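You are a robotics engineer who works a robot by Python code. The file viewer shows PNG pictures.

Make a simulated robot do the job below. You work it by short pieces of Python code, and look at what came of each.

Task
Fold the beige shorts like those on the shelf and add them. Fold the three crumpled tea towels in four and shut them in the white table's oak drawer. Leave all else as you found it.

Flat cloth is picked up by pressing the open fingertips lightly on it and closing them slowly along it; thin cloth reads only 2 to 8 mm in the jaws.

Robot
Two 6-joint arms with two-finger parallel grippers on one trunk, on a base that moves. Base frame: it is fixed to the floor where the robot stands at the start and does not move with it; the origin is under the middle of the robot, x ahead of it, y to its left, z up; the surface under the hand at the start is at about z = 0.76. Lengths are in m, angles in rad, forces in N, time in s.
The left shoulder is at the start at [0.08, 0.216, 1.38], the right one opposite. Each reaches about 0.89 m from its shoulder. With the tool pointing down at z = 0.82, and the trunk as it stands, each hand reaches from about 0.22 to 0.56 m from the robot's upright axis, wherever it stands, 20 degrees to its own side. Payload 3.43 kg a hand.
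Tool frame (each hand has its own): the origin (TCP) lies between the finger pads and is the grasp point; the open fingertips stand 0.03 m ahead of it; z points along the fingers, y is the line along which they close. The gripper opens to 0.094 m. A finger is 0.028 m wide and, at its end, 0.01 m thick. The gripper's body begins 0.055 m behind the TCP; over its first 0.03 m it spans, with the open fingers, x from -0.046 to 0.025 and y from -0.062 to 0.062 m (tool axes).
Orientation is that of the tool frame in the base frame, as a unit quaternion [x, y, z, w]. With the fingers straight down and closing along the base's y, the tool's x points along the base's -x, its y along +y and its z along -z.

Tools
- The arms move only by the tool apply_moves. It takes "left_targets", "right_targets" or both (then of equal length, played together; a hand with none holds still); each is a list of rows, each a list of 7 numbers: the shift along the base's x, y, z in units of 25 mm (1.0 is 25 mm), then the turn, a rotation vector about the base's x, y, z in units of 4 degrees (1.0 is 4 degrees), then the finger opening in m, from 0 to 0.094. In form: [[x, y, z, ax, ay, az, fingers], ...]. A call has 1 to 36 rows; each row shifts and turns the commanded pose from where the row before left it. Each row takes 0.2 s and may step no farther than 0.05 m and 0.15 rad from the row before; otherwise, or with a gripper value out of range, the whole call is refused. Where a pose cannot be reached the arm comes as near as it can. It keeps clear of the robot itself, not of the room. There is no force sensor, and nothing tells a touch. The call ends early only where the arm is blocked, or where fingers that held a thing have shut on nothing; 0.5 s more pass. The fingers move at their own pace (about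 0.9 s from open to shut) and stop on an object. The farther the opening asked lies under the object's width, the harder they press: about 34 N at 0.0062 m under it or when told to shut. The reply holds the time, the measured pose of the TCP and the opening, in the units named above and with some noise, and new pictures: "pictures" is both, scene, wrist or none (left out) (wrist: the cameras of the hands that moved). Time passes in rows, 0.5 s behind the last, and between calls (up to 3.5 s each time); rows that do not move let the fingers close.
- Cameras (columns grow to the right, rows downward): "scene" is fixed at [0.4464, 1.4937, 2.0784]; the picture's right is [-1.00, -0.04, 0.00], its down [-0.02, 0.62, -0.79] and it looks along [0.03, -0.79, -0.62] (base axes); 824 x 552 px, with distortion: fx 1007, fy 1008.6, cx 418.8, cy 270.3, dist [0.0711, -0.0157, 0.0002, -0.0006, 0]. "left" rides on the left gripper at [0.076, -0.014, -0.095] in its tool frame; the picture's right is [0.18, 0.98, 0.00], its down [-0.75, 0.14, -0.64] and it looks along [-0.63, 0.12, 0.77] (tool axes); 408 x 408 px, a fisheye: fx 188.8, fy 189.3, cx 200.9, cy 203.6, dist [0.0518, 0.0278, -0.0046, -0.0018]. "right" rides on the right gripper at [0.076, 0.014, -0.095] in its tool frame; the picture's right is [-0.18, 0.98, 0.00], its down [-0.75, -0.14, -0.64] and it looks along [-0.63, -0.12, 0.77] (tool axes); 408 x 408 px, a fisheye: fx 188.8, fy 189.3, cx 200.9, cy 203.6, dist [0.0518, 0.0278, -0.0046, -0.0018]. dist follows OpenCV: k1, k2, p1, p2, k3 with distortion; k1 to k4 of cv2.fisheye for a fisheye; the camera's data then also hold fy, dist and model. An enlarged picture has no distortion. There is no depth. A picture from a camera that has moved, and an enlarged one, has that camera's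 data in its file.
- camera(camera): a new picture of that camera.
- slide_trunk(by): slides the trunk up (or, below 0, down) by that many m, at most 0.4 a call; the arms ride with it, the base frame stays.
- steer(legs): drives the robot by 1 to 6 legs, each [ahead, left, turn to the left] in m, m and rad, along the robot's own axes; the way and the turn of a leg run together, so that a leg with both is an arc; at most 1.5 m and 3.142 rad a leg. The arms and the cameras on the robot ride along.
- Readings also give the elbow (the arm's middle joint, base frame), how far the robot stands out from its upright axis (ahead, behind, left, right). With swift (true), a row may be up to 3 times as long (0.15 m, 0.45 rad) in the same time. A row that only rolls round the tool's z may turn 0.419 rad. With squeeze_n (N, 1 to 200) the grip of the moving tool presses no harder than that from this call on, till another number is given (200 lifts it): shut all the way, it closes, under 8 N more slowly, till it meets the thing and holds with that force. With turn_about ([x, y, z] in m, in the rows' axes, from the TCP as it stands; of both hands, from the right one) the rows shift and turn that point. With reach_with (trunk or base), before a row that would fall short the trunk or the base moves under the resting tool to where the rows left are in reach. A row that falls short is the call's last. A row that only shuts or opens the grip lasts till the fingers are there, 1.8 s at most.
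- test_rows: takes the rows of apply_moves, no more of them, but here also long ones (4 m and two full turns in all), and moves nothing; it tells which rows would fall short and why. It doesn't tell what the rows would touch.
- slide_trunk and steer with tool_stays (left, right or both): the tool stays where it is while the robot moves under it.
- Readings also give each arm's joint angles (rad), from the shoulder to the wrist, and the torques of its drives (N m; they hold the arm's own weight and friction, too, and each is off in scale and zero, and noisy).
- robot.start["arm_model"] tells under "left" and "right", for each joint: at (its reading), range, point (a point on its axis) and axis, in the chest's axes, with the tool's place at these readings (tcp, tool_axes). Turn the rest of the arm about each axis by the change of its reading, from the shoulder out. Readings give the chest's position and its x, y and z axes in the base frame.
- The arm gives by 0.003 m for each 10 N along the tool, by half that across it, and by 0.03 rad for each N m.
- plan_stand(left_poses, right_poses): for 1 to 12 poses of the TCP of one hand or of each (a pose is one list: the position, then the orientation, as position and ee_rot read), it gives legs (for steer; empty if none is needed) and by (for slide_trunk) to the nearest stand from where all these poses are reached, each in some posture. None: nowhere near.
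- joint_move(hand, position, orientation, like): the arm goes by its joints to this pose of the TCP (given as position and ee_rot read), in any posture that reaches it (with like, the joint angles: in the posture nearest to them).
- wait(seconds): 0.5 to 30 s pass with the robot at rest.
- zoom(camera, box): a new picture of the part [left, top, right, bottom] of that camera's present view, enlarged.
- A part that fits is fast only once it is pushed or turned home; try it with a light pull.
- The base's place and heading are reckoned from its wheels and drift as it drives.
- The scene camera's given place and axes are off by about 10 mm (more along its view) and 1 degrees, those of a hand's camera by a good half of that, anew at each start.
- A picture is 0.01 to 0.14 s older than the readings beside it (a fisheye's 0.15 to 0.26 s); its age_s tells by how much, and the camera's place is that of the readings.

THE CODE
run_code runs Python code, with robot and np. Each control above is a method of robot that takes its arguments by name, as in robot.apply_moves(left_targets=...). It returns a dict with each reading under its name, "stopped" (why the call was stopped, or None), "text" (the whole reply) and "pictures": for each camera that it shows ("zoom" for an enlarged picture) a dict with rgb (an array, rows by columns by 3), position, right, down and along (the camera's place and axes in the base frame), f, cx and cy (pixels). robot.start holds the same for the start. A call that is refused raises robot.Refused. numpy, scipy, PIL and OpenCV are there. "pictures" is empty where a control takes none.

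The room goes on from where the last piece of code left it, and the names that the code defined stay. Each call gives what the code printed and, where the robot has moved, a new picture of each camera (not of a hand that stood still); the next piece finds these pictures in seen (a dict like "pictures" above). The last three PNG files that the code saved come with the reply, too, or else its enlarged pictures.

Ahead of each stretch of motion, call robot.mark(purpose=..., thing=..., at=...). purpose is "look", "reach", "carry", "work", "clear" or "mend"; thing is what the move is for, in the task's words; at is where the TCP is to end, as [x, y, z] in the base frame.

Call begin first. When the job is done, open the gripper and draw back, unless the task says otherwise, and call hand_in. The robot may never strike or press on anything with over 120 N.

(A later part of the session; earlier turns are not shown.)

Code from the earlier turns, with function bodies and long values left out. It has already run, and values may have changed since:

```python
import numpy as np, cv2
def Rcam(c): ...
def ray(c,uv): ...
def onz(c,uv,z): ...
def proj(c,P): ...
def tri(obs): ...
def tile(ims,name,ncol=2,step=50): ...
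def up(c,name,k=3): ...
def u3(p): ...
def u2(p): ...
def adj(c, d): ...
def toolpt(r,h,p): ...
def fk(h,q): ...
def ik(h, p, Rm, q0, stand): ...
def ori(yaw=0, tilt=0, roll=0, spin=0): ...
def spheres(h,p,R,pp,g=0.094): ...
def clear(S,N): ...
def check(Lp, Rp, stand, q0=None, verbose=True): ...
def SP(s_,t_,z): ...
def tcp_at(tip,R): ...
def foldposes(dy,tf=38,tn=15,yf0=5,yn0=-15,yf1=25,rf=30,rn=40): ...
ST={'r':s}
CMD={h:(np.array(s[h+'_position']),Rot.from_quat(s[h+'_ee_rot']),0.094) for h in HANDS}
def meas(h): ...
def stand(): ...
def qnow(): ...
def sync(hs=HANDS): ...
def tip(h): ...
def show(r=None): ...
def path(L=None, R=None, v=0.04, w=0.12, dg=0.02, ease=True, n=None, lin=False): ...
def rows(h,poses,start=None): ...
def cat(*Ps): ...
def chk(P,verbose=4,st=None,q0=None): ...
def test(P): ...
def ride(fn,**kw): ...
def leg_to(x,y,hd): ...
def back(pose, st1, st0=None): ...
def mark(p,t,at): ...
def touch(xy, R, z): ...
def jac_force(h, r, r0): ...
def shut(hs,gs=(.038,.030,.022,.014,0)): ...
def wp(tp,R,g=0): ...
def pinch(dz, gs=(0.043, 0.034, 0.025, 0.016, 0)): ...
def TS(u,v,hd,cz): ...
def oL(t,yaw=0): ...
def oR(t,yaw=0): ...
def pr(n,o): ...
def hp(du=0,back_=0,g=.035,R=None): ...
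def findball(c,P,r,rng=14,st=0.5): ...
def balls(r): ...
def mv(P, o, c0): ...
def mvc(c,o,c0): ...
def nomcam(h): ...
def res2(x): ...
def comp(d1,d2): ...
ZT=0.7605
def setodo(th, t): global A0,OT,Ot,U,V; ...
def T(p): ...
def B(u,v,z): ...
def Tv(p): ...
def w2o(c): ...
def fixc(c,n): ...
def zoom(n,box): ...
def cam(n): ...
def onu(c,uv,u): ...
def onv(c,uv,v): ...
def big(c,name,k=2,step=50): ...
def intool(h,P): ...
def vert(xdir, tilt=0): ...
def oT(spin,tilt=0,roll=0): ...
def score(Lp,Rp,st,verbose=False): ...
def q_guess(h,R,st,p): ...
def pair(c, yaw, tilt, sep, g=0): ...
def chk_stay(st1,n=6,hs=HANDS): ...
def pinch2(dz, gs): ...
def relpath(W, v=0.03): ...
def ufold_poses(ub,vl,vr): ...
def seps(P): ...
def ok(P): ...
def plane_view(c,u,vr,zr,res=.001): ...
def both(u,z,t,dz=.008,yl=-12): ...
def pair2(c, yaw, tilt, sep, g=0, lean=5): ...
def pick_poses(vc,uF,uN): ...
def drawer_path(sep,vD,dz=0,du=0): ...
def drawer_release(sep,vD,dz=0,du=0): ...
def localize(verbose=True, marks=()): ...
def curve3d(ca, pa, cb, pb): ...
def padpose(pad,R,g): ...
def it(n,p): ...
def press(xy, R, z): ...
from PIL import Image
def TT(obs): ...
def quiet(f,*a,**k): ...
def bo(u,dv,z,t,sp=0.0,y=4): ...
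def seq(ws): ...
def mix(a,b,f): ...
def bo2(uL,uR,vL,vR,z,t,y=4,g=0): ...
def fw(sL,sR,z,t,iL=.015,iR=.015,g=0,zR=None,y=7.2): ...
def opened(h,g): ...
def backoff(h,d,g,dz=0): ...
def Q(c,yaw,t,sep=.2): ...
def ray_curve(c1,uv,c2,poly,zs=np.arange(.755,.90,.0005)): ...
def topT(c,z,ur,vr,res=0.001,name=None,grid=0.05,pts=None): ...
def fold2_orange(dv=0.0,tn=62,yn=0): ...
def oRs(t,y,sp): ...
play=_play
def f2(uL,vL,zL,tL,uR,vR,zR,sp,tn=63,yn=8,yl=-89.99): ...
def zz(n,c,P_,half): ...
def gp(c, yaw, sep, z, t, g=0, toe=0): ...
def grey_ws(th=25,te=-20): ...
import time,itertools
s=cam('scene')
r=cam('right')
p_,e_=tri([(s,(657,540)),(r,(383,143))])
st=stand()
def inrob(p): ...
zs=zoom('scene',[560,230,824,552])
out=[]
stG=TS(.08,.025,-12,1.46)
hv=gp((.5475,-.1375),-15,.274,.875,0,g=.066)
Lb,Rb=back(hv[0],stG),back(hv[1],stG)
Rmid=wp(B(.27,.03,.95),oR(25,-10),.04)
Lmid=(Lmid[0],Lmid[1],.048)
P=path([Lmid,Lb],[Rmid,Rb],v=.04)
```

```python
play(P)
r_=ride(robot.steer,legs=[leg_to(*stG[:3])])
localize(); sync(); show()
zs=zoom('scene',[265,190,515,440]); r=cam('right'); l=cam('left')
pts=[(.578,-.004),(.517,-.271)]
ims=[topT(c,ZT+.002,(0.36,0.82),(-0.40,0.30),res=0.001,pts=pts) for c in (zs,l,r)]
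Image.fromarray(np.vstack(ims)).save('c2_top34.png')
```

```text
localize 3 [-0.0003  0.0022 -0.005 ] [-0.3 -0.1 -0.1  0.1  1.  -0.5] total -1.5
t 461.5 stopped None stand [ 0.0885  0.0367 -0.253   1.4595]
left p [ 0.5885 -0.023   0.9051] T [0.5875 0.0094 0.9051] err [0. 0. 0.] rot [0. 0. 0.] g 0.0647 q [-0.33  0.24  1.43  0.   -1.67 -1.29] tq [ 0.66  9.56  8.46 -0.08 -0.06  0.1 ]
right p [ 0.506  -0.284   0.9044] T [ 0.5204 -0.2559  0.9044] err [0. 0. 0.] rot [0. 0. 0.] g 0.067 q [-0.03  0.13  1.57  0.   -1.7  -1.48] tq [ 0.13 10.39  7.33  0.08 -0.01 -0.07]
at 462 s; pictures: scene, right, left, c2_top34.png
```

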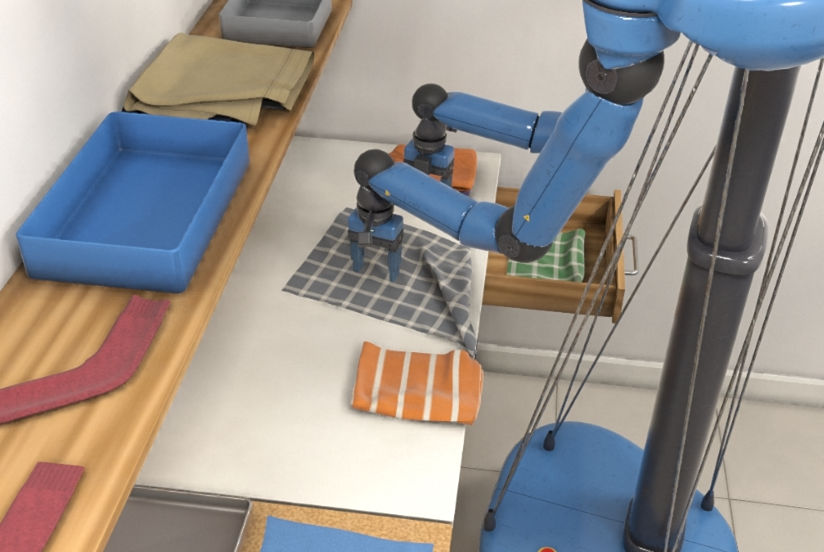

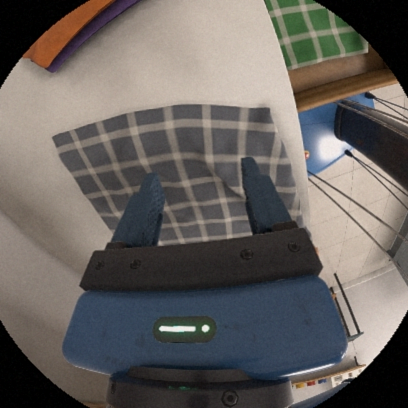

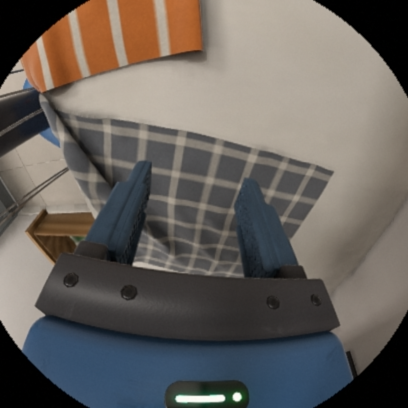

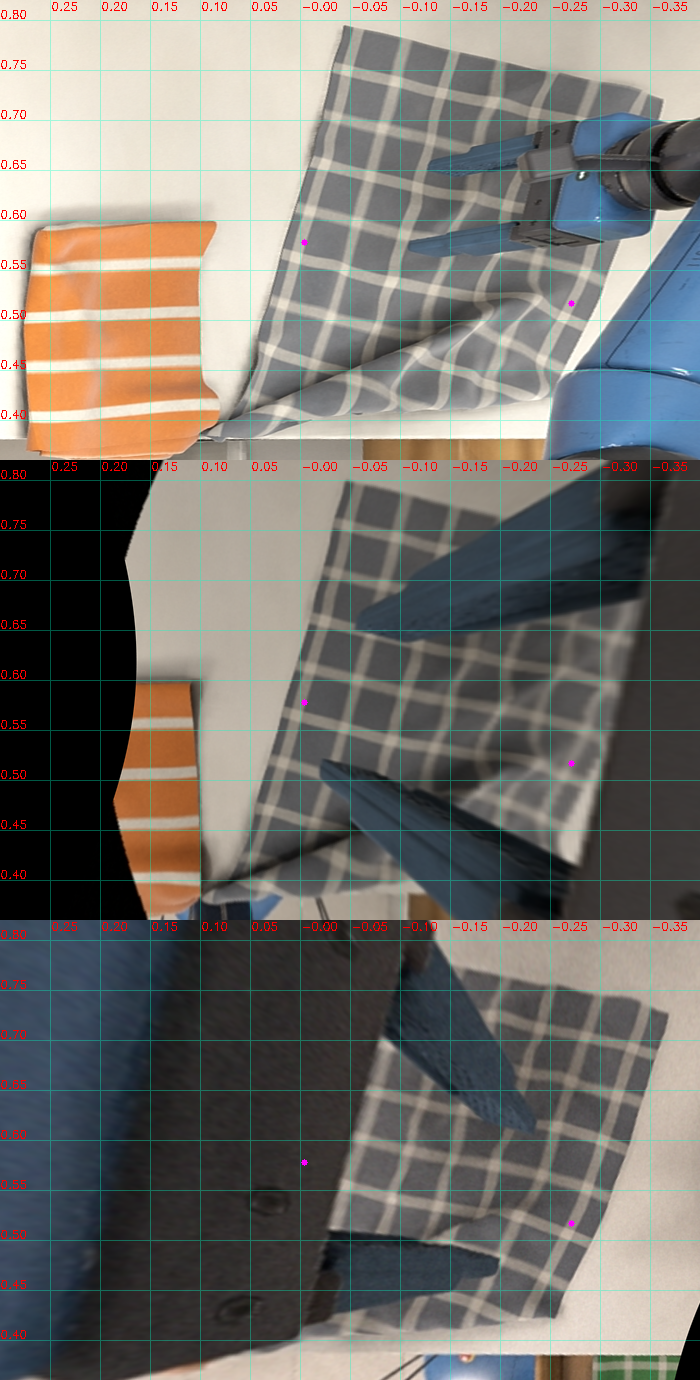

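```python
GL=oL(0,-16.5); GR=oR(0,-19)
cL=(.584,-.009); cR=(.525,-.275)
mark('reach','grey tea towel',B(*cL,.759))
P=path([wp(B(*cL,.79),GL,.062),wp(B(*cL,.759),GL,.062)],[wp(B(*cR,.79),GR,.062),wp(B(*cR,.759),GR,.062)],v=[.035,.016] if False else .025)
w,_=chk(P,verbose=100)
if w>0 and ok(P):
    play(P); show()
    r=cam('right'); l=cam('left')
    a2=zz('right',r,tip('right'),90); a3=zz('left',l,tip('left'),90)
    Image.fromarray(np.hstack([a2['rgb'],a3['rgb']])).resize((1400,700),Image.LANCZOS).save('c2_zr35.png')
```

```text
0 l e0.000 q[-0.35  0.25  1.38  0.   -1.64 -1.28] dq0.04 m0.37 (0.115, 'shelf', 'fore') | r e0.000 q[-0.02  0.14  1.53  0.   -1.67 -1.49] dq0.03 m0.33 (0.12, 'grey', 'finger') | arms 0.170 body/body
 6 l e0.000 q[-0.38  0.37  0.86 -0.   -1.23 -1.29] dq0.05 m0.78 (0.013, 'grey', 'finger') | r e0.000 q[ 0.02  0.23  1.07 -0.   -1.3  -1.45] dq0.04 m0.71 (0.013, 'grey', 'finger') | arms 0.169 body/body
rows 7 worst 0.013
t 463.3 stopped None stand [ 0.088   0.0372 -0.253   1.4597]
left p [ 0.5828 -0.0407  0.7919] T [ 0.5829 -0.0086  0.7919] err [-1.1  0.5  2.9] rot [ 0.1 -0.2 -0.3] g 0.0615 q [-0.37  0.35  0.89 -0.   -1.24 -1.29] tq [ 1.19  9.32  6.04 -0.1  -0.27  0.06]
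right p [ 0.5092 -0.3025  0.7923] T [ 0.5247 -0.2742  0.7923] err [-0.3  0.8  3.3] rot [-0.1 -0.1 -0.1] g 0.0609 q [ 0.01  0.22  1.09 -0.   -1.31 -1.44] tq [ 0.16 10.48  5.1   0.11  0.03 -0.07]
at 463 s; pictures: scene, right, left, c2_zr35.png
```

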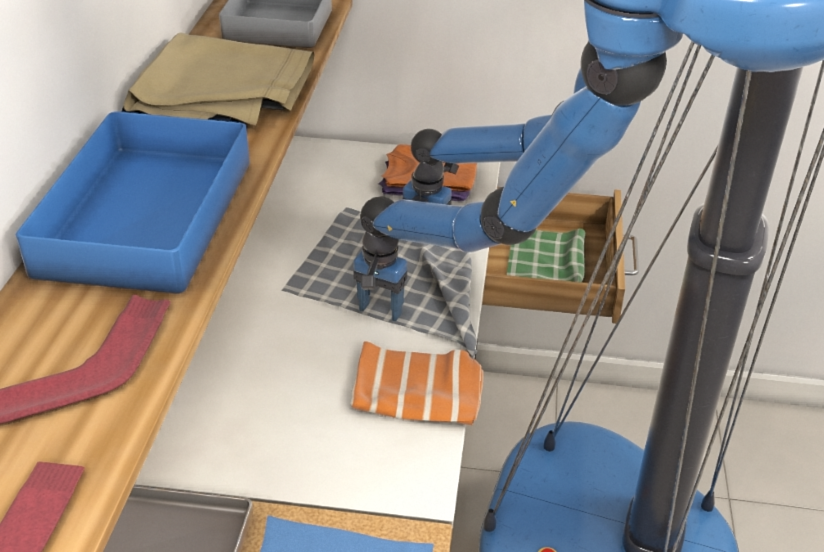

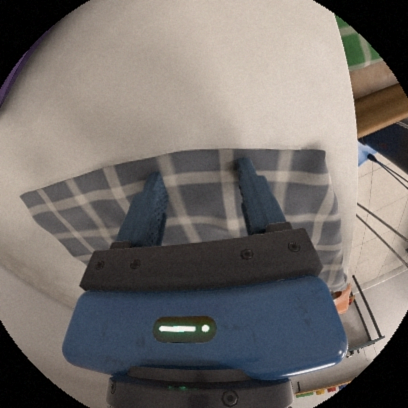

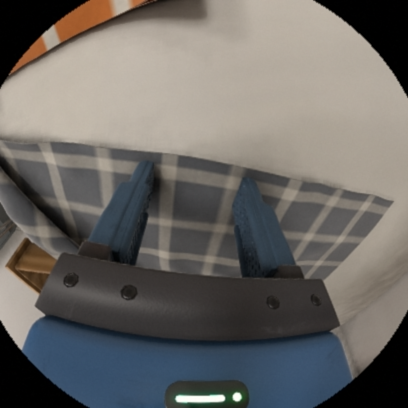

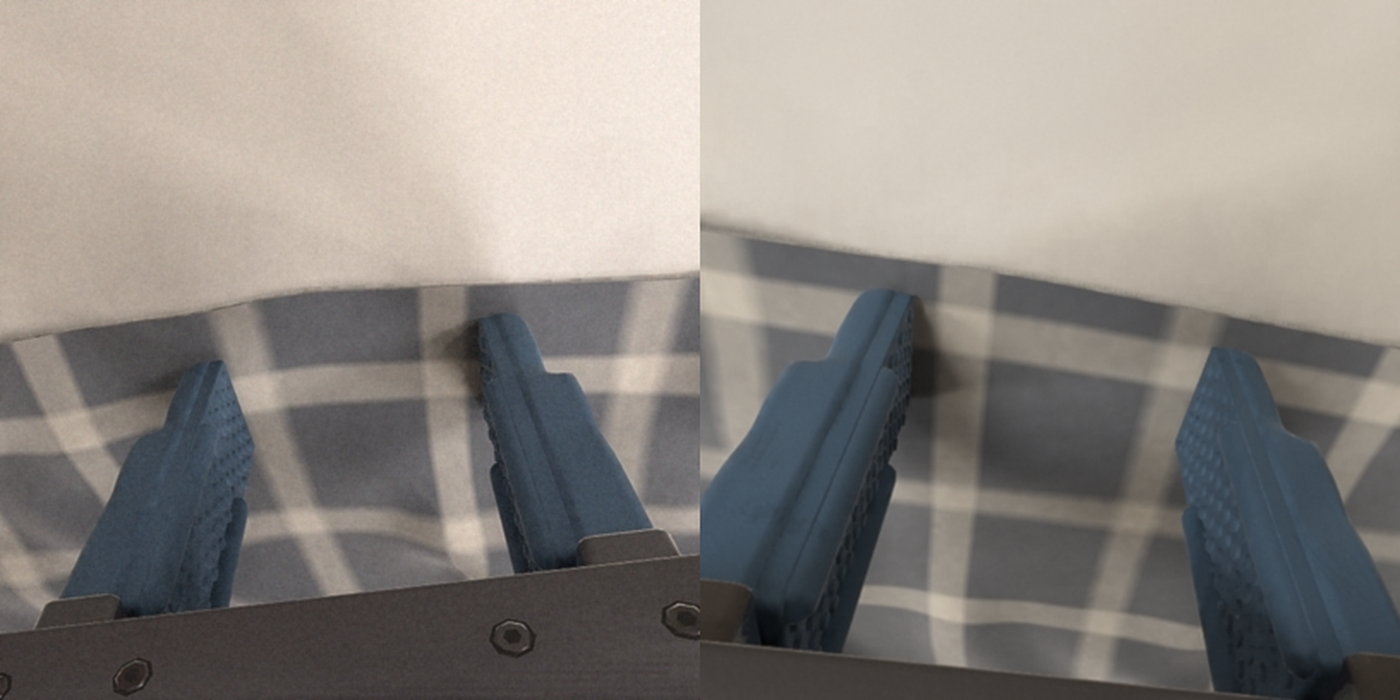

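```python
mark('work','grey tea towel',B(.55,-.13,.76))
def gather(c,R,yaw,z,gs,g0,share=.5):
    d=np.array([np.cos(np.radians(yaw)),np.sin(np.radians(yaw))])
    return [wp(B(*(np.array(c)-d*share*(g0-g)),z),R,g) for g in gs]
gs=[.056,.050,.044,.038,.032,.026,.020,.014,.014]
P={'left':gather(cL,GL,-16.5,.7592,gs,.062,.45),'right':gather(cR,GR,-19,.7594,gs,.062,.45)}
for h in P:
    P[h]=P[h][:-1]; p_=P[h][-1]; P[h].append((p_[0],p_[1],0.0))
w,_=chk(P,verbose=100)
if w>0:
    play(P); show()
    r=cam('right'); l=cam('left')
    a2=zz('right',r,tip('right'),70); a3=zz('left',l,tip('left'),70)
    Image.fromarray(np.hstack([a2['rgb'],a3['rgb']])).resize((1400,700),Image.LANCZOS).save('c2_zr36.png')
    print(T(tip('left')),T(tip('right')))
```

```text
0 l e0.000 q[-0.38  0.36  0.88 -0.   -1.24 -1.28] dq0.01 m0.77 (0.013, 'grey', 'finger') | r e0.000 q[ 0.02  0.22  1.08 -0.   -1.3  -1.45] dq0.01 m0.70 (0.013, 'grey', 'finger') | arms 0.169 body/body
 8 l e0.000 q[-0.39  0.29  0.98 -0.   -1.27 -1.27] dq0.00 m0.74 (0.013, 'grey', 'finger') | r e0.000 q[ 0.01  0.16  1.17 -0.   -1.32 -1.45] dq0.00 m0.68 (0.013, 'grey', 'finger') | arms 0.168 body/body
rows 9 worst 0.013
t 470.3 stopped None stand [ 0.088   0.0372 -0.253   1.4595]
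left p [ 0.5632 -0.0338  0.7919] T [ 0.5629 -0.0028  0.7919] err [-0.4  0.1  2.7] rot [-0.2 -0.1  0.1] g 0.0105 q [-0.38  0.28  1.01  0.   -1.28 -1.28] tq [ 0.64  7.59  5.39 -0.08 -0.25  0.08]
right p [ 0.4885 -0.2941  0.7921] T [ 0.5035 -0.267   0.7921] err [-1.   1.   2.7] rot [-0.4 -0.3 -0.2] g 0.0044 q [ 0.    0.15  1.19 -0.   -1.33 -1.43] tq [ 0.46  9.24  5.21  0.06  0.17 -0.07]
[ 0.563  -0.0029  0.7619] [ 0.5037 -0.2672  0.7621]
at 470 s; pictures: scene, right, left, c2_zr36.png
```

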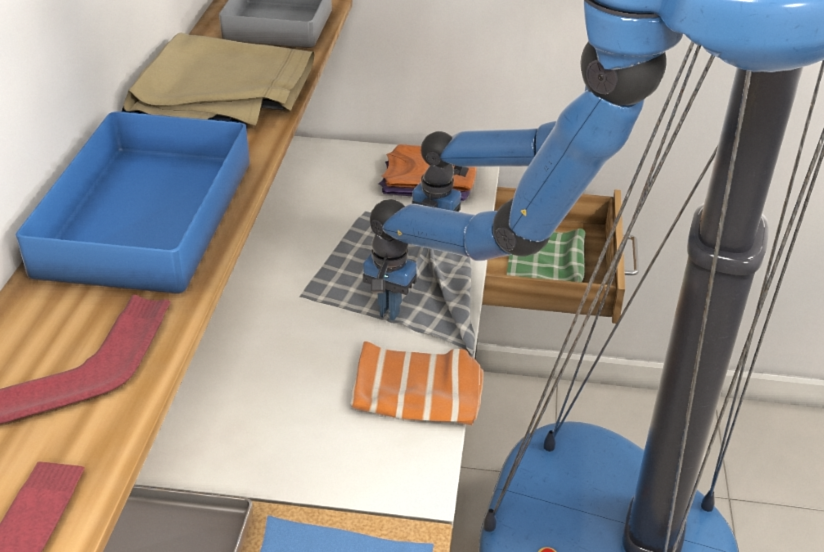

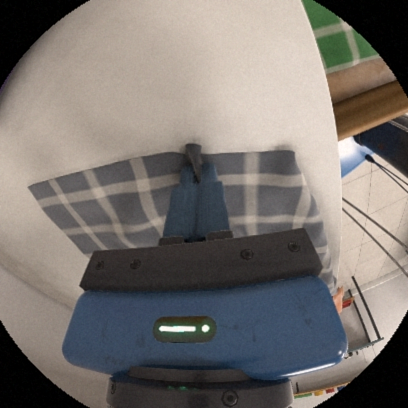

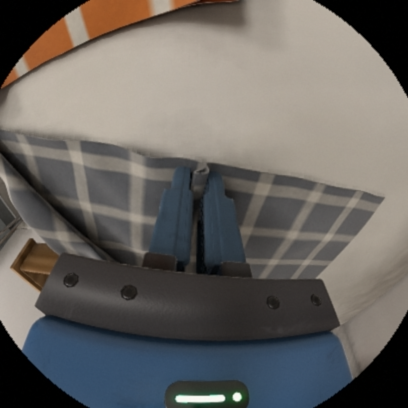

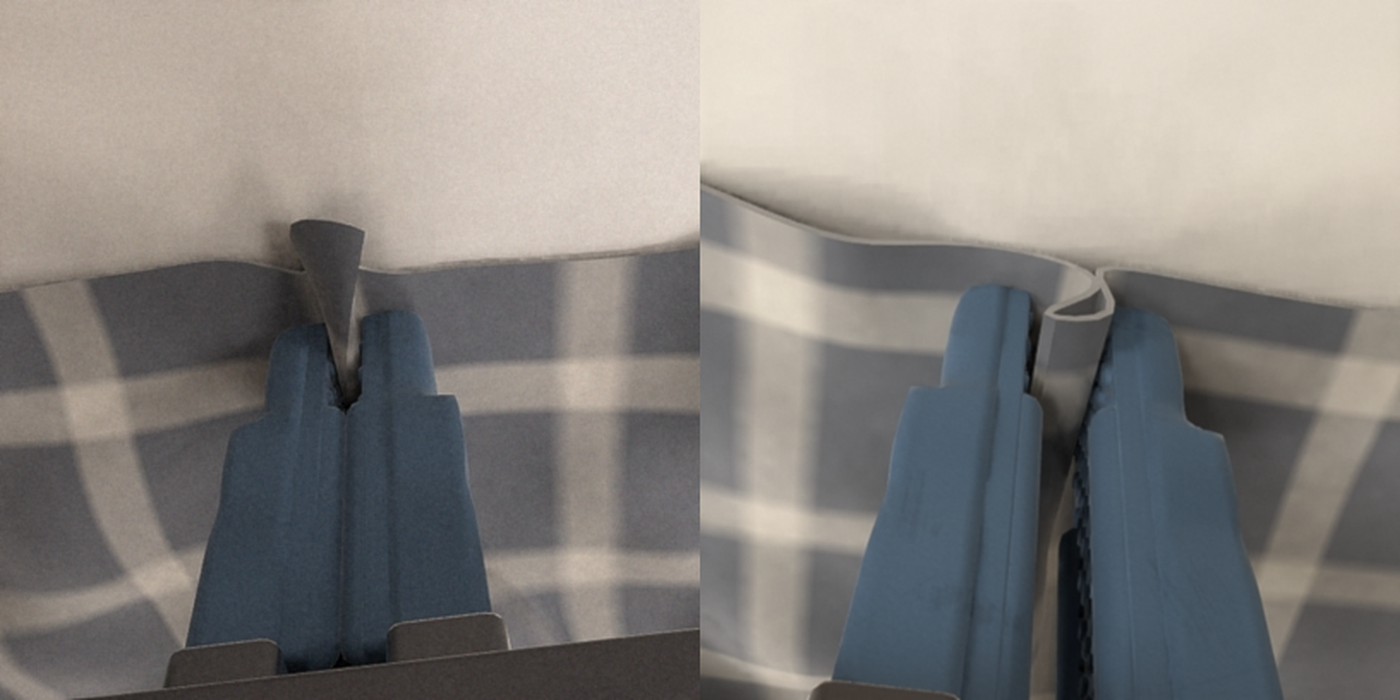

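```python
c0=((.563+.5037)/2,(-.003-.267)/2); sep0=np.hypot(.563-.5037,.264); yaw0=-np.degrees(np.arctan2(.563-.5037,.264))
print(c0,sep0,yaw0)
P=path([wp(B(.562,-.002,.770),GL,0),wp(B(.555,.003,.795),GL,0)],[wp(B(.503,-.267,.770),GR,0),wp(B(.498,-.266,.795),GR,0)],v=.012)
play(P); show()
r=cam('right'); l=cam('left')
a2=zz('right',r,tip('right'),70); a3=zz('left',l,tip('left'),70)
Image.fromarray(np.hstack([a2['rgb'],a3['rgb']])).resize((1400,700),Image.LANCZOS).save('c2_zr37.png')
```

```text
(0.53335, -0.135) 0.2705780663690241 -12.659724639667632
t 472.0 stopped None stand [ 0.088   0.0372 -0.253   1.4595]
left p [ 0.5554 -0.0266  0.8255] T [0.5547 0.0039 0.8255] err [-0.3  0.9  0.5] rot [-0.3  0.2  0.1] g 0.0105 q [-0.38  0.2   1.23  0.   -1.43 -1.28] tq [ 1.16  9.27  7.79 -0.22 -0.08  0.1 ]
right p [ 0.4823 -0.2918  0.8254] T [ 0.4972 -0.2651  0.8254] err [-0.7  0.9  0.4] rot [ 0.   0.2 -0.2] g 0.0025 q [ 0.    0.1   1.36  0.   -1.46 -1.43] tq [ 0.47 10.7   6.89 -0.14  0.07 -0.06]
at 472 s; pictures: scene, right, left, c2_zr37.png
```

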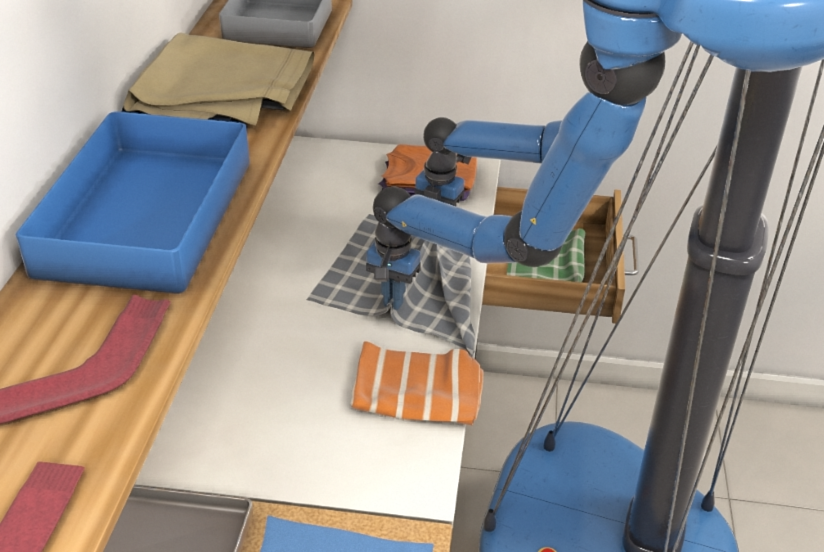

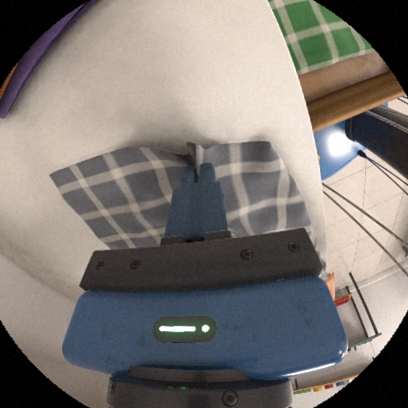

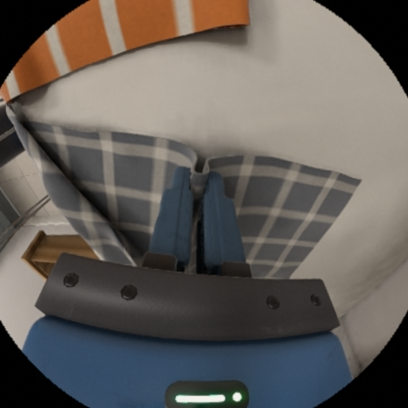

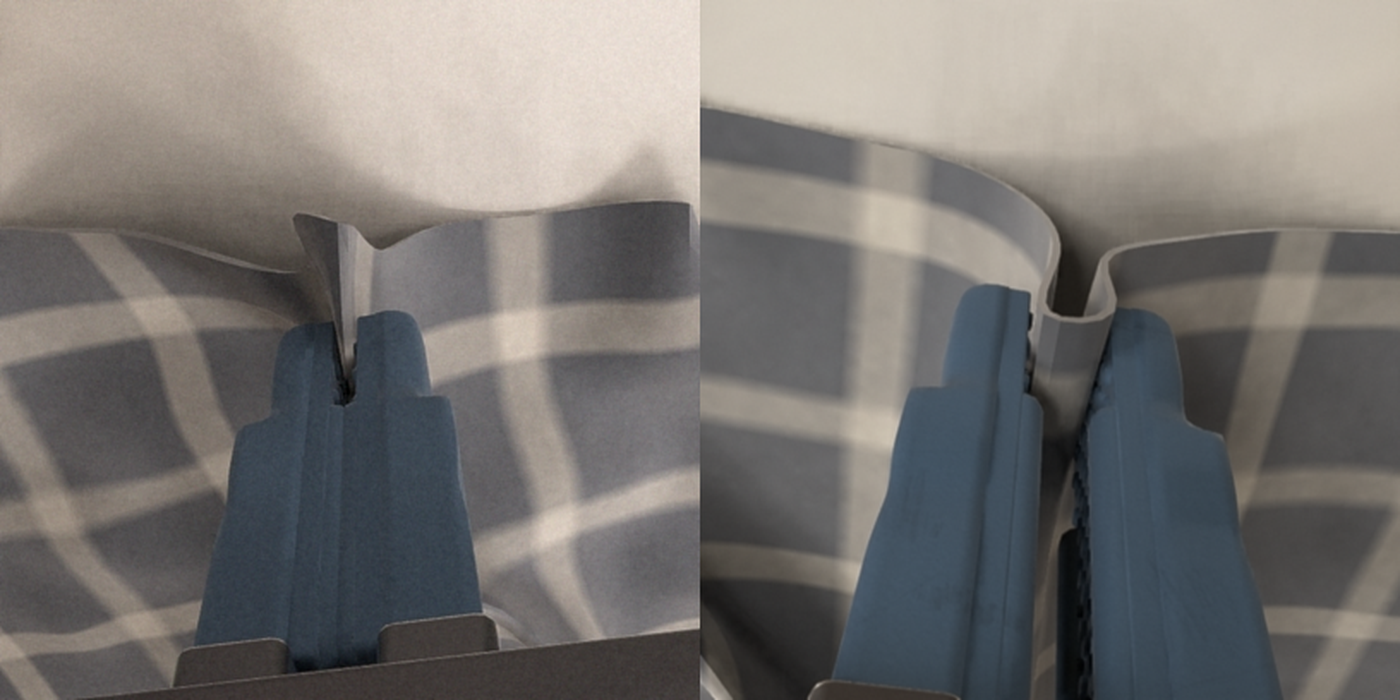

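```python
mark('work','grey tea towel',B(.315,-.066,.955))
ws=[gp((.503,-.116),-11,.277,.86,3,toe=2),gp((.438,-.085),-9,.283,.935,7,toe=1),gp((.365,-.068),-6,.286,.957,10),gp((.312,-.063),-4,.287,.955,12)]
L_,R_=seq(ws)
for x in L_: print(np.round(T(x[0]+.03*x[1].apply([0,0,1])),3), round(float(np.linalg.norm(T(x[0]+.03*x[1].apply([0,0,1]))-np.array([.388,.098,.775]))),3))
P=path(L_,R_,v=.028)
w,_=chk(P); o_=ok(P); print(o_)
if w>0 and o_:
    play(P); show()
    zs=zoom('scene',[385,150,565,390]); Image.fromarray(zs['rgb']).save('c2_zs38.png')
    r=cam('right'); l=cam('left')
    Image.fromarray(np.hstack([l['rgb'],r['rgb']])).resize((1632,816),Image.LANCZOS).save('c2_lr38.png')
```

```text
[0.529 0.02  0.86 ] 0.183
[0.46  0.055 0.935] 0.181
[0.38  0.074 0.957] 0.184
[0.322 0.08  0.955] 0.193
 0 l e0.000 q[-0.39  0.19  1.28 -0.   -1.46 -1.26] dq0.05 m0.55 (0.059, 'grey', 'finger') | r e0.000 q[ 0.01  0.08  1.41 -0.   -1.49 -1.47] dq0.05 m0.52 (0.059, 'grey', 'finger') | arms 0.171 body/body
 4 l e0.000 q[-0.42 -0.01  1.79 -0.03 -1.71 -1.17] dq0.12 m0.30 (0.148, 'grey', 'finger') | r e0.000 q[-0.03 -0.09  1.87  0.   -1.7  -1.58] dq0.11 m0.30 (0.145, 'grey', 'finger') | arms 0.175 body/body
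 8 l e0.000 q[-0.52 -0.25  2.19 -0.08 -1.82 -1.03] dq0.08 m0.19 (0.21, 'grey', 'finger') | r e0.000 q[-0.08 -0.3   2.23 -0.   -1.79 -1.56] dq0.08 m0.22 (0.201, 'grey', 'finger') | arms 0.181 body/body
12 l e0.000 q[-0.89 -0.5   2.38 -0.18 -1.77 -0.61] dq0.12 m0.18 (0.234, 'grey', 'finger') | r e0.000 q[-0.08 -0.6   2.43  0.01 -1.63 -1.61] dq0.07 m0.14 (0.228, 'grey', 'finger') | arms 0.183 body/body
13 l e0.000 q[-0.95 -0.52  2.39 -0.19 -1.77 -0.54] dq0.07 m0.18 (0.236, 'grey', 'finger') | r e0.000 q[-0.07 -0.63  2.44  0.01 -1.6  -1.62] dq0.03 m0.12 (0.231, 'grey', 'finger') | arms 0.183 body/body
rows 14 worst 0.019
True
t 475.2 stopped None stand [ 0.088   0.0372 -0.253   1.4595]
left p [0.3202 0.0639 0.9861] T [0.3146 0.0805 0.9861] err [-1.2 -0.   1.8] rot [-0.5 -0.3 -0.1] g 0.0105 q [-0.95 -0.53  2.4  -0.19 -1.75 -0.54] tq [ 2.04 -2.19  7.41 -0.68 -1.29  0.03]
right p [ 0.2847 -0.2178  0.9859] T [ 0.2956 -0.2028  0.9859] err [0.  2.9 1.6] rot [ 0.2  0.2 -0.1] g 0.0025 q [-0.12 -0.63  2.45  0.   -1.61 -1.58] tq [ 1.57 -1.93  7.82 -1.24  0.26 -0.14]
at 476 s; pictures: scene, right, left, c2_zs38.png, c2_lr38.png
```

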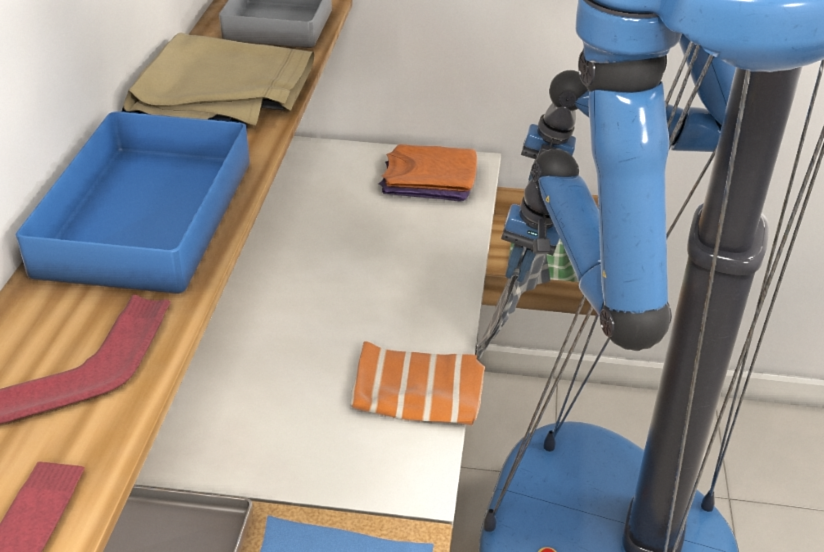

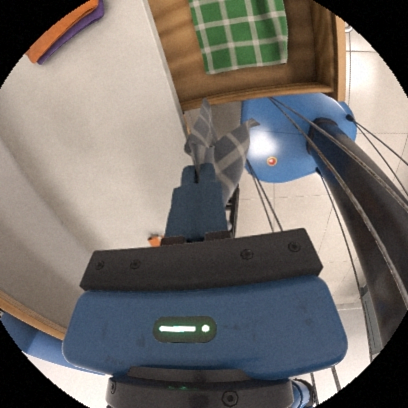

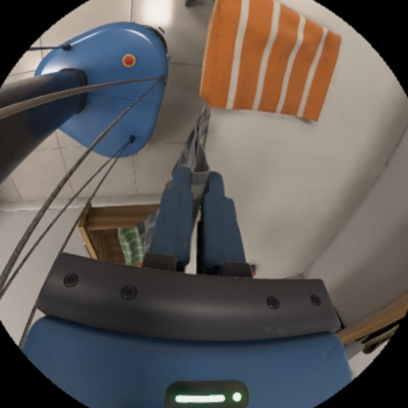

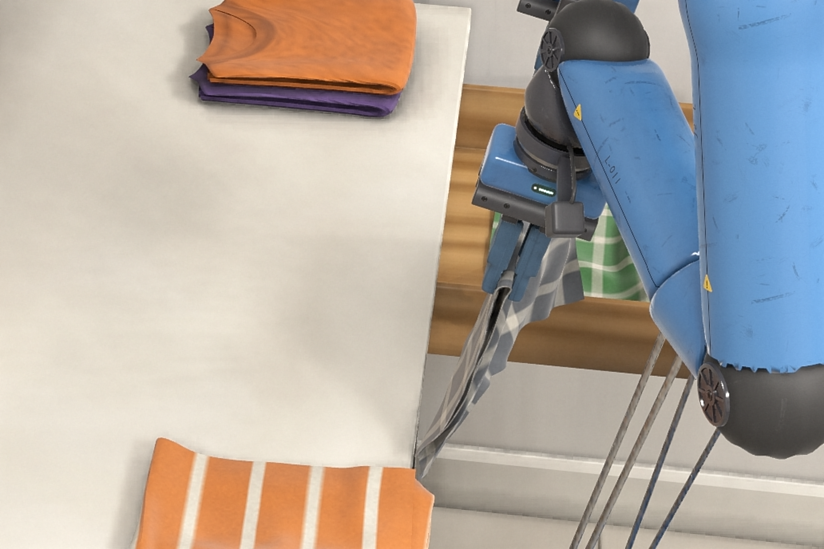

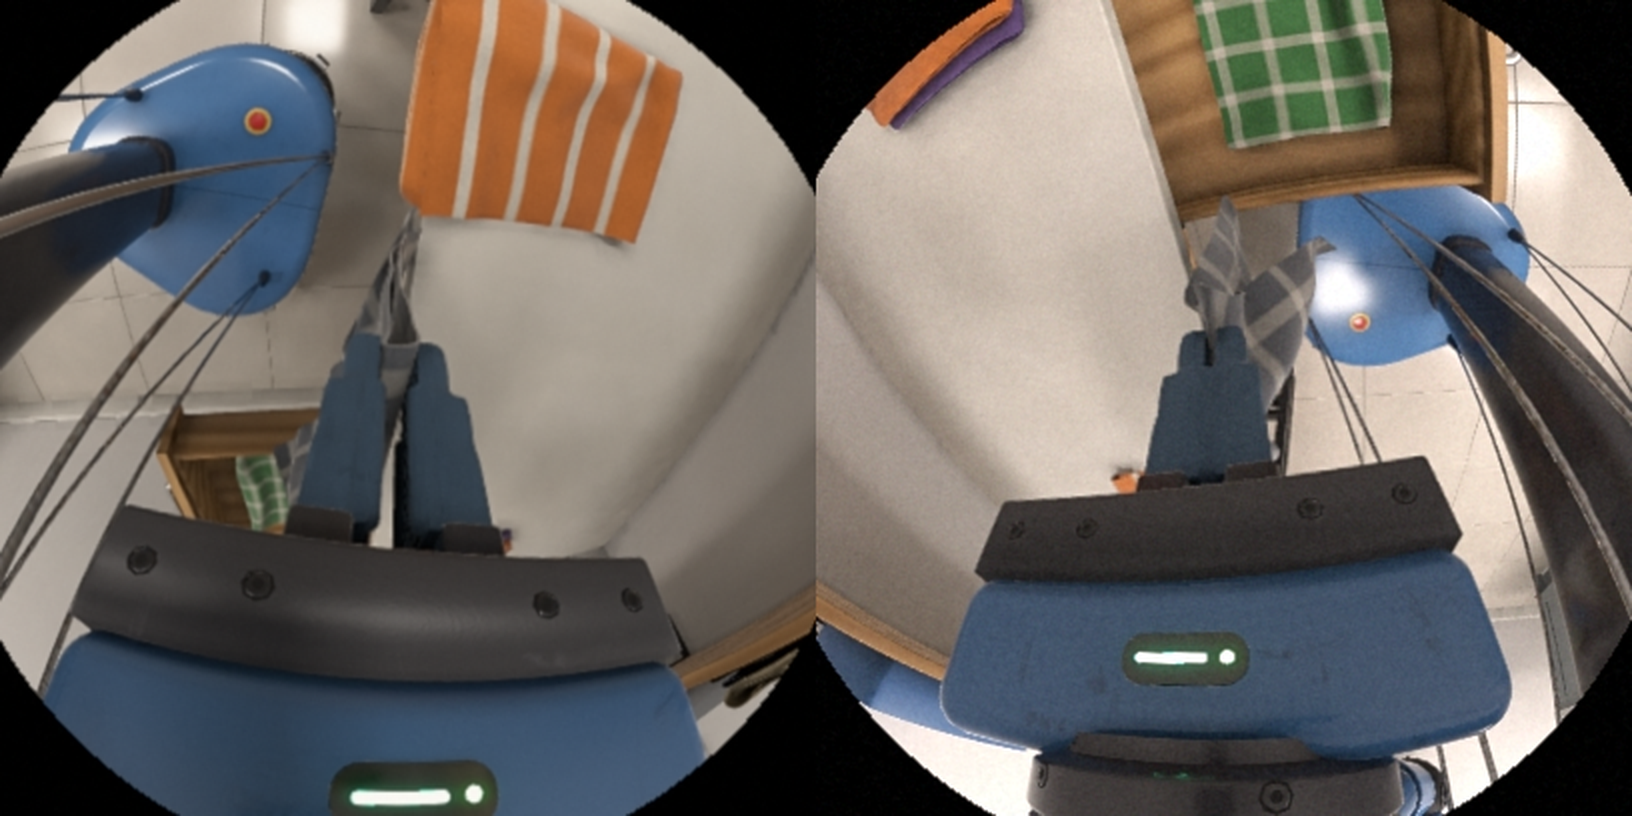

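```python
a2=zoom('right',[170,85,280,195]); a3=zoom('left',[160,90,240,190])
Image.fromarray(np.hstack([a2['rgb'],a3['rgb']])).resize((1600,800),Image.LANCZOS).save('c2_zr39.png')
a4=zoom('left',[120,195,180,255]); Image.fromarray(a4['rgb']).resize((700,700),Image.LANCZOS).save('c2_zl39.png')
zs=zoom('scene',[465,235,565,365]); Image.fromarray(zs['rgb']).save('c2_zs39.png')
```

```text
at 476 s; pictures: c2_zr39.png, c2_zl39.png, c2_zs39.png
```

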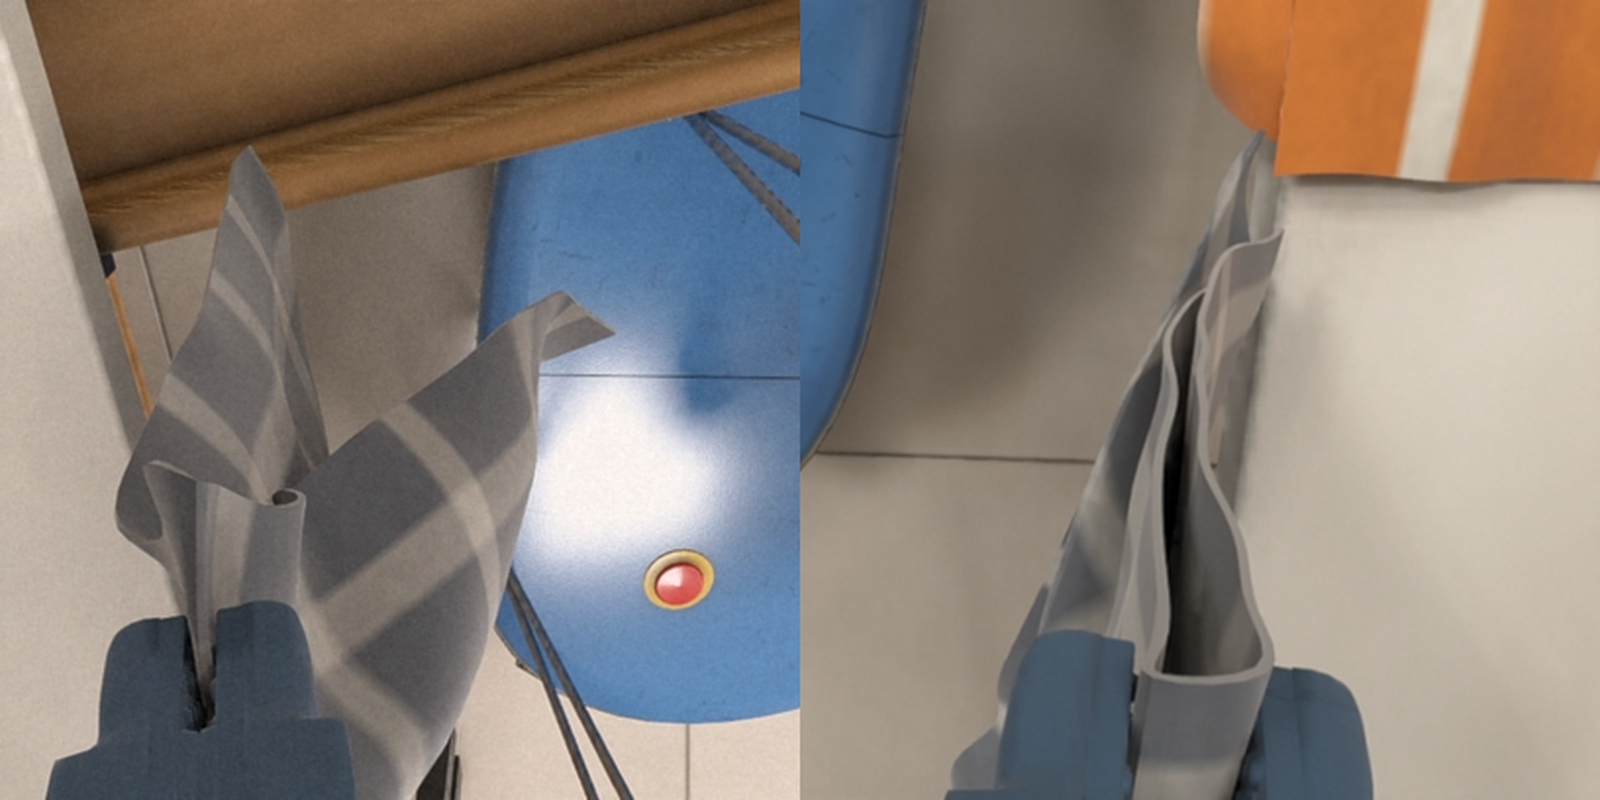

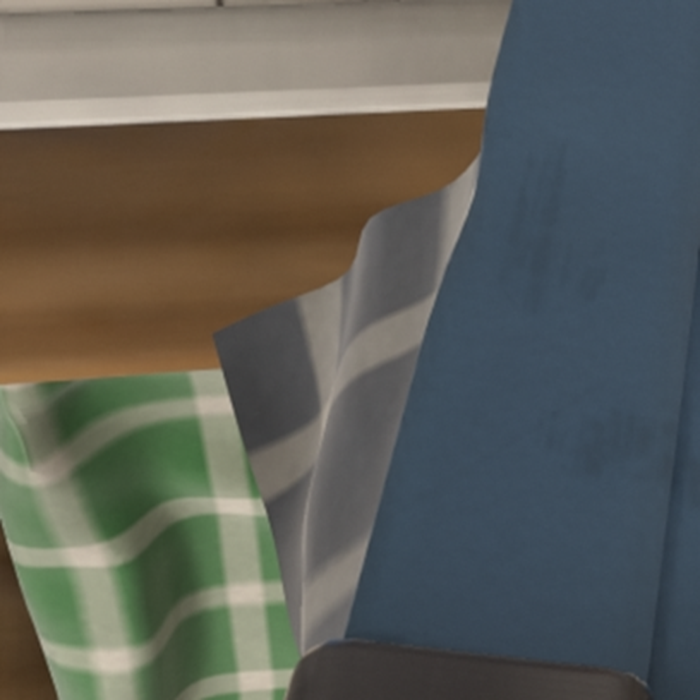

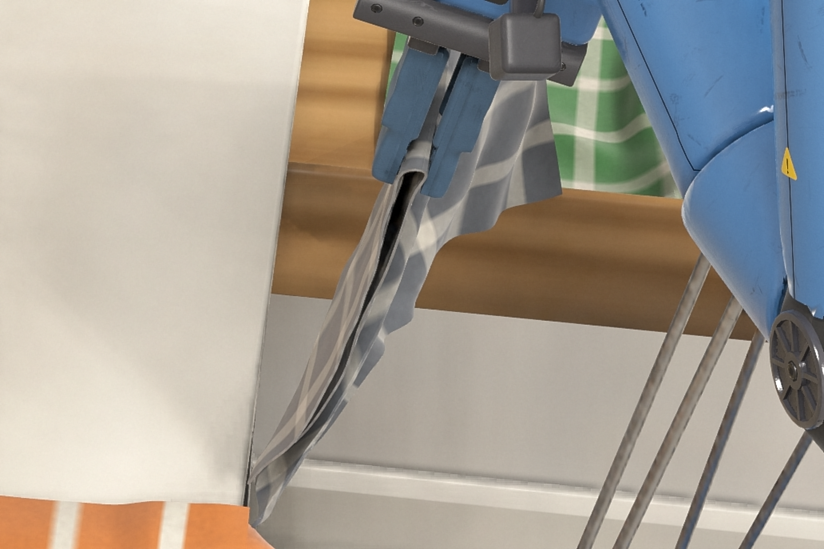

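```python
k=408/800
print('farcorner',TT([(zs,(251,470)),(a3,(482*k,232*k))]),TT([(zs,(252,490)),(a3,(482*k,232*k))]))
print('link',TT([(zs,(256,526)),(a3,(463*k,132*k))]))
print('orange top corner',TT([(zs,(249,507)),(a3,(476*k,175*k))]))
print('edge',np.round(T(np.ravel(onz(a3,(478*k,300*k),ZT))),4),np.round(T(np.ravel(onz(zs,(252,420),ZT))),4))
print('near right corner',TT([(zs,(562,195)),(a2,(613*k,333*k))]))
print('far right corner',np.round(T(np.ravel(onz(a2,(250*k,147*k),.77))),4))
print(T(tip('left')),T(tip('right')))
```

```text
farcorner (array([0.3781, 0.0901, 0.7843]), array([0.0003, 0.0003])) (array([0.3793, 0.088 , 0.7719]), array([0.0023, 0.0023]))
link (array([0.375 , 0.105 , 0.7651]), array([0.0014, 0.0014]))
orange top corner (array([0.3784, 0.0978, 0.7694]), array([0.0008, 0.0008]))
edge [0.3866 0.07   0.7605] [0.382  0.0289 0.7605]
near right corner (array([ 0.2426, -0.1755,  0.7508]), array([0.0007, 0.0007]))
far right corner [ 0.3235 -0.2415  0.77  ]
[0.321  0.0798 0.9568] [ 0.3017 -0.2031  0.9565]
at 476 s; pictures: none, as the robot has not moved
```

```python
def g2(uL,vL,zL,uR,zR,t,sep=.282,g=0):
    du=uR-uL; vR=vL-np.sqrt(sep**2-du**2-(zR-zL)**2)
    y=np.degrees(np.arctan2(du,vL-vR))
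    return wp(B(uL,vL,zL),oL(t,y),g), wp(B(uR,vR,zR),oR(t,y),g)
ws=[g2(.303,.078,.948,.298,.952,12),g2(.305,.078,.912,.305,.925,8)]
L_,R_=seq(ws); P=path(L_,R_,v=.016)
w,_=chk(P,verbose=100); o_=ok(P); print(o_)
ws2=[g2(.37,.078,.912,.372,.922,2),g2(.435,.078,.905,.437,.913,-5),g2(.485,.078,.862,.488,.868,-11),g2(.53,.078,.815,.533,.818,-15),g2(.56,.078,.773,.563,.773,-16)]
L2,R2=seq(ws+ws2); Pall=path(L2,R2,v=.03); w2,_=chk(Pall,verbose=4); print(ok(Pall))
if w>0 and o_:
    play(P); show()
    a3=zoom('left',[160,80,260,190]); a2=zoom('right',[170,85,290,205])
    Image.fromarray(np.hstack([a2['rgb'],a3['rgb']])).resize((1600,800),Image.LANCZOS).save('c2_zr40.png')
    zs=zoom('scene',[455,250,565,390]); Image.fromarray(zs['rgb']).save('c2_zs40.png')
```

```text
0 l e0.000 q[-0.99 -0.52  2.39 -0.19 -1.77 -0.49] dq0.05 m0.18 (0.238, 'grey', 'finger') | r e0.000 q[-0.07 -0.64  2.44  0.01 -1.6  -1.63] dq0.06 m0.12 (0.231, 'grey', 'finger') | arms 0.181 body/body
 5 l e0.000 q[-0.97 -0.52  2.26 -0.13 -1.69 -0.42] dq0.02 m0.30 (0.204, 'grey', 'finger') | r e0.000 q[-0.08 -0.58  2.33  0.02 -1.62 -1.68] dq0.02 m0.23 (0.201, 'grey', 'finger') | arms 0.178 body/body
rows 6 worst 0.018
True
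 0 l e0.000 q[-1.04 -0.53  2.38 -0.2  -1.78 -0.43] dq0.12 m0.18 (0.238, 'grey', 'finger') | r e0.000 q[-0.07 -0.64  2.44  0.02 -1.59 -1.65] dq0.07 m0.12 (0.231, 'grey', 'finger') | arms 0.179 body/body
 4 l e0.000 q[-0.61 -0.37  2.18 -0.03 -1.78 -0.77] dq0.16 m0.23 (0.185, 'grey', 'finger') | r e0.000 q[-0.12 -0.31  2.17  0.   -1.81 -1.65] dq0.13 m0.19 (0.178, 'grey', 'finger') | arms 0.178 body/body
 8 l e0.000 q[-0.29 -0.05  1.8   0.08 -1.88 -1.05] dq0.13 m0.13 (0.155, 'grey', 'finger') | r e0.000 q[-0.15  0.08  1.67 -0.01 -1.9  -1.63] dq0.16 m0.11 (0.142, 'grey', 'finger') | arms 0.178 body/body
12 l e0.000 q[-0.18  0.24  1.17  0.1  -1.66 -1.19] dq0.17 m0.35 (0.086, 'table', 'finger') | r e0.000 q[-0.16  0.44  0.87 -0.01 -1.58 -1.61] dq0.24 m0.43 (0.055, 'grey', 'finger') | arms 0.178 body/body
14 l e0.000 q[-0.16  0.35  0.91  0.1  -1.52 -1.22] dq0.09 m0.49 (0.058, 'table', 'finger') | r e0.001 q[-0.16  0.73  0.22 -0.01 -1.23 -1.61] dq0.35 m0.18 (0.024, 'grey', 'finger') | arms 0.178 body/body
rows 15 worst -0.003
True
t 477.8 stopped None stand [ 0.088   0.0372 -0.253   1.4595]
left p [0.3053 0.063  0.9432] T [0.2998 0.0787 0.9432] err [-1.   0.8  1.5] rot [-0.4 -0.4 -0.2] g 0.0105 q [-0.97 -0.53  2.28 -0.13 -1.68 -0.43] tq [ 1.02 -2.02  7.86 -0.39 -0.53  0.08]
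right p [ 0.2892 -0.2173  0.9554] T [ 0.3001 -0.202   0.9554] err [-0.6  1.7  0.7] rot [ 0.3 -0.2 -0.2] g 0.0025 q [-0.11 -0.58  2.34  0.02 -1.61 -1.65] tq [ 0.58 -0.87  7.54 -0.46  0.31 -0.13]
at 479 s; pictures: scene, right, left, c2_zr40.png, c2_zs40.png
```

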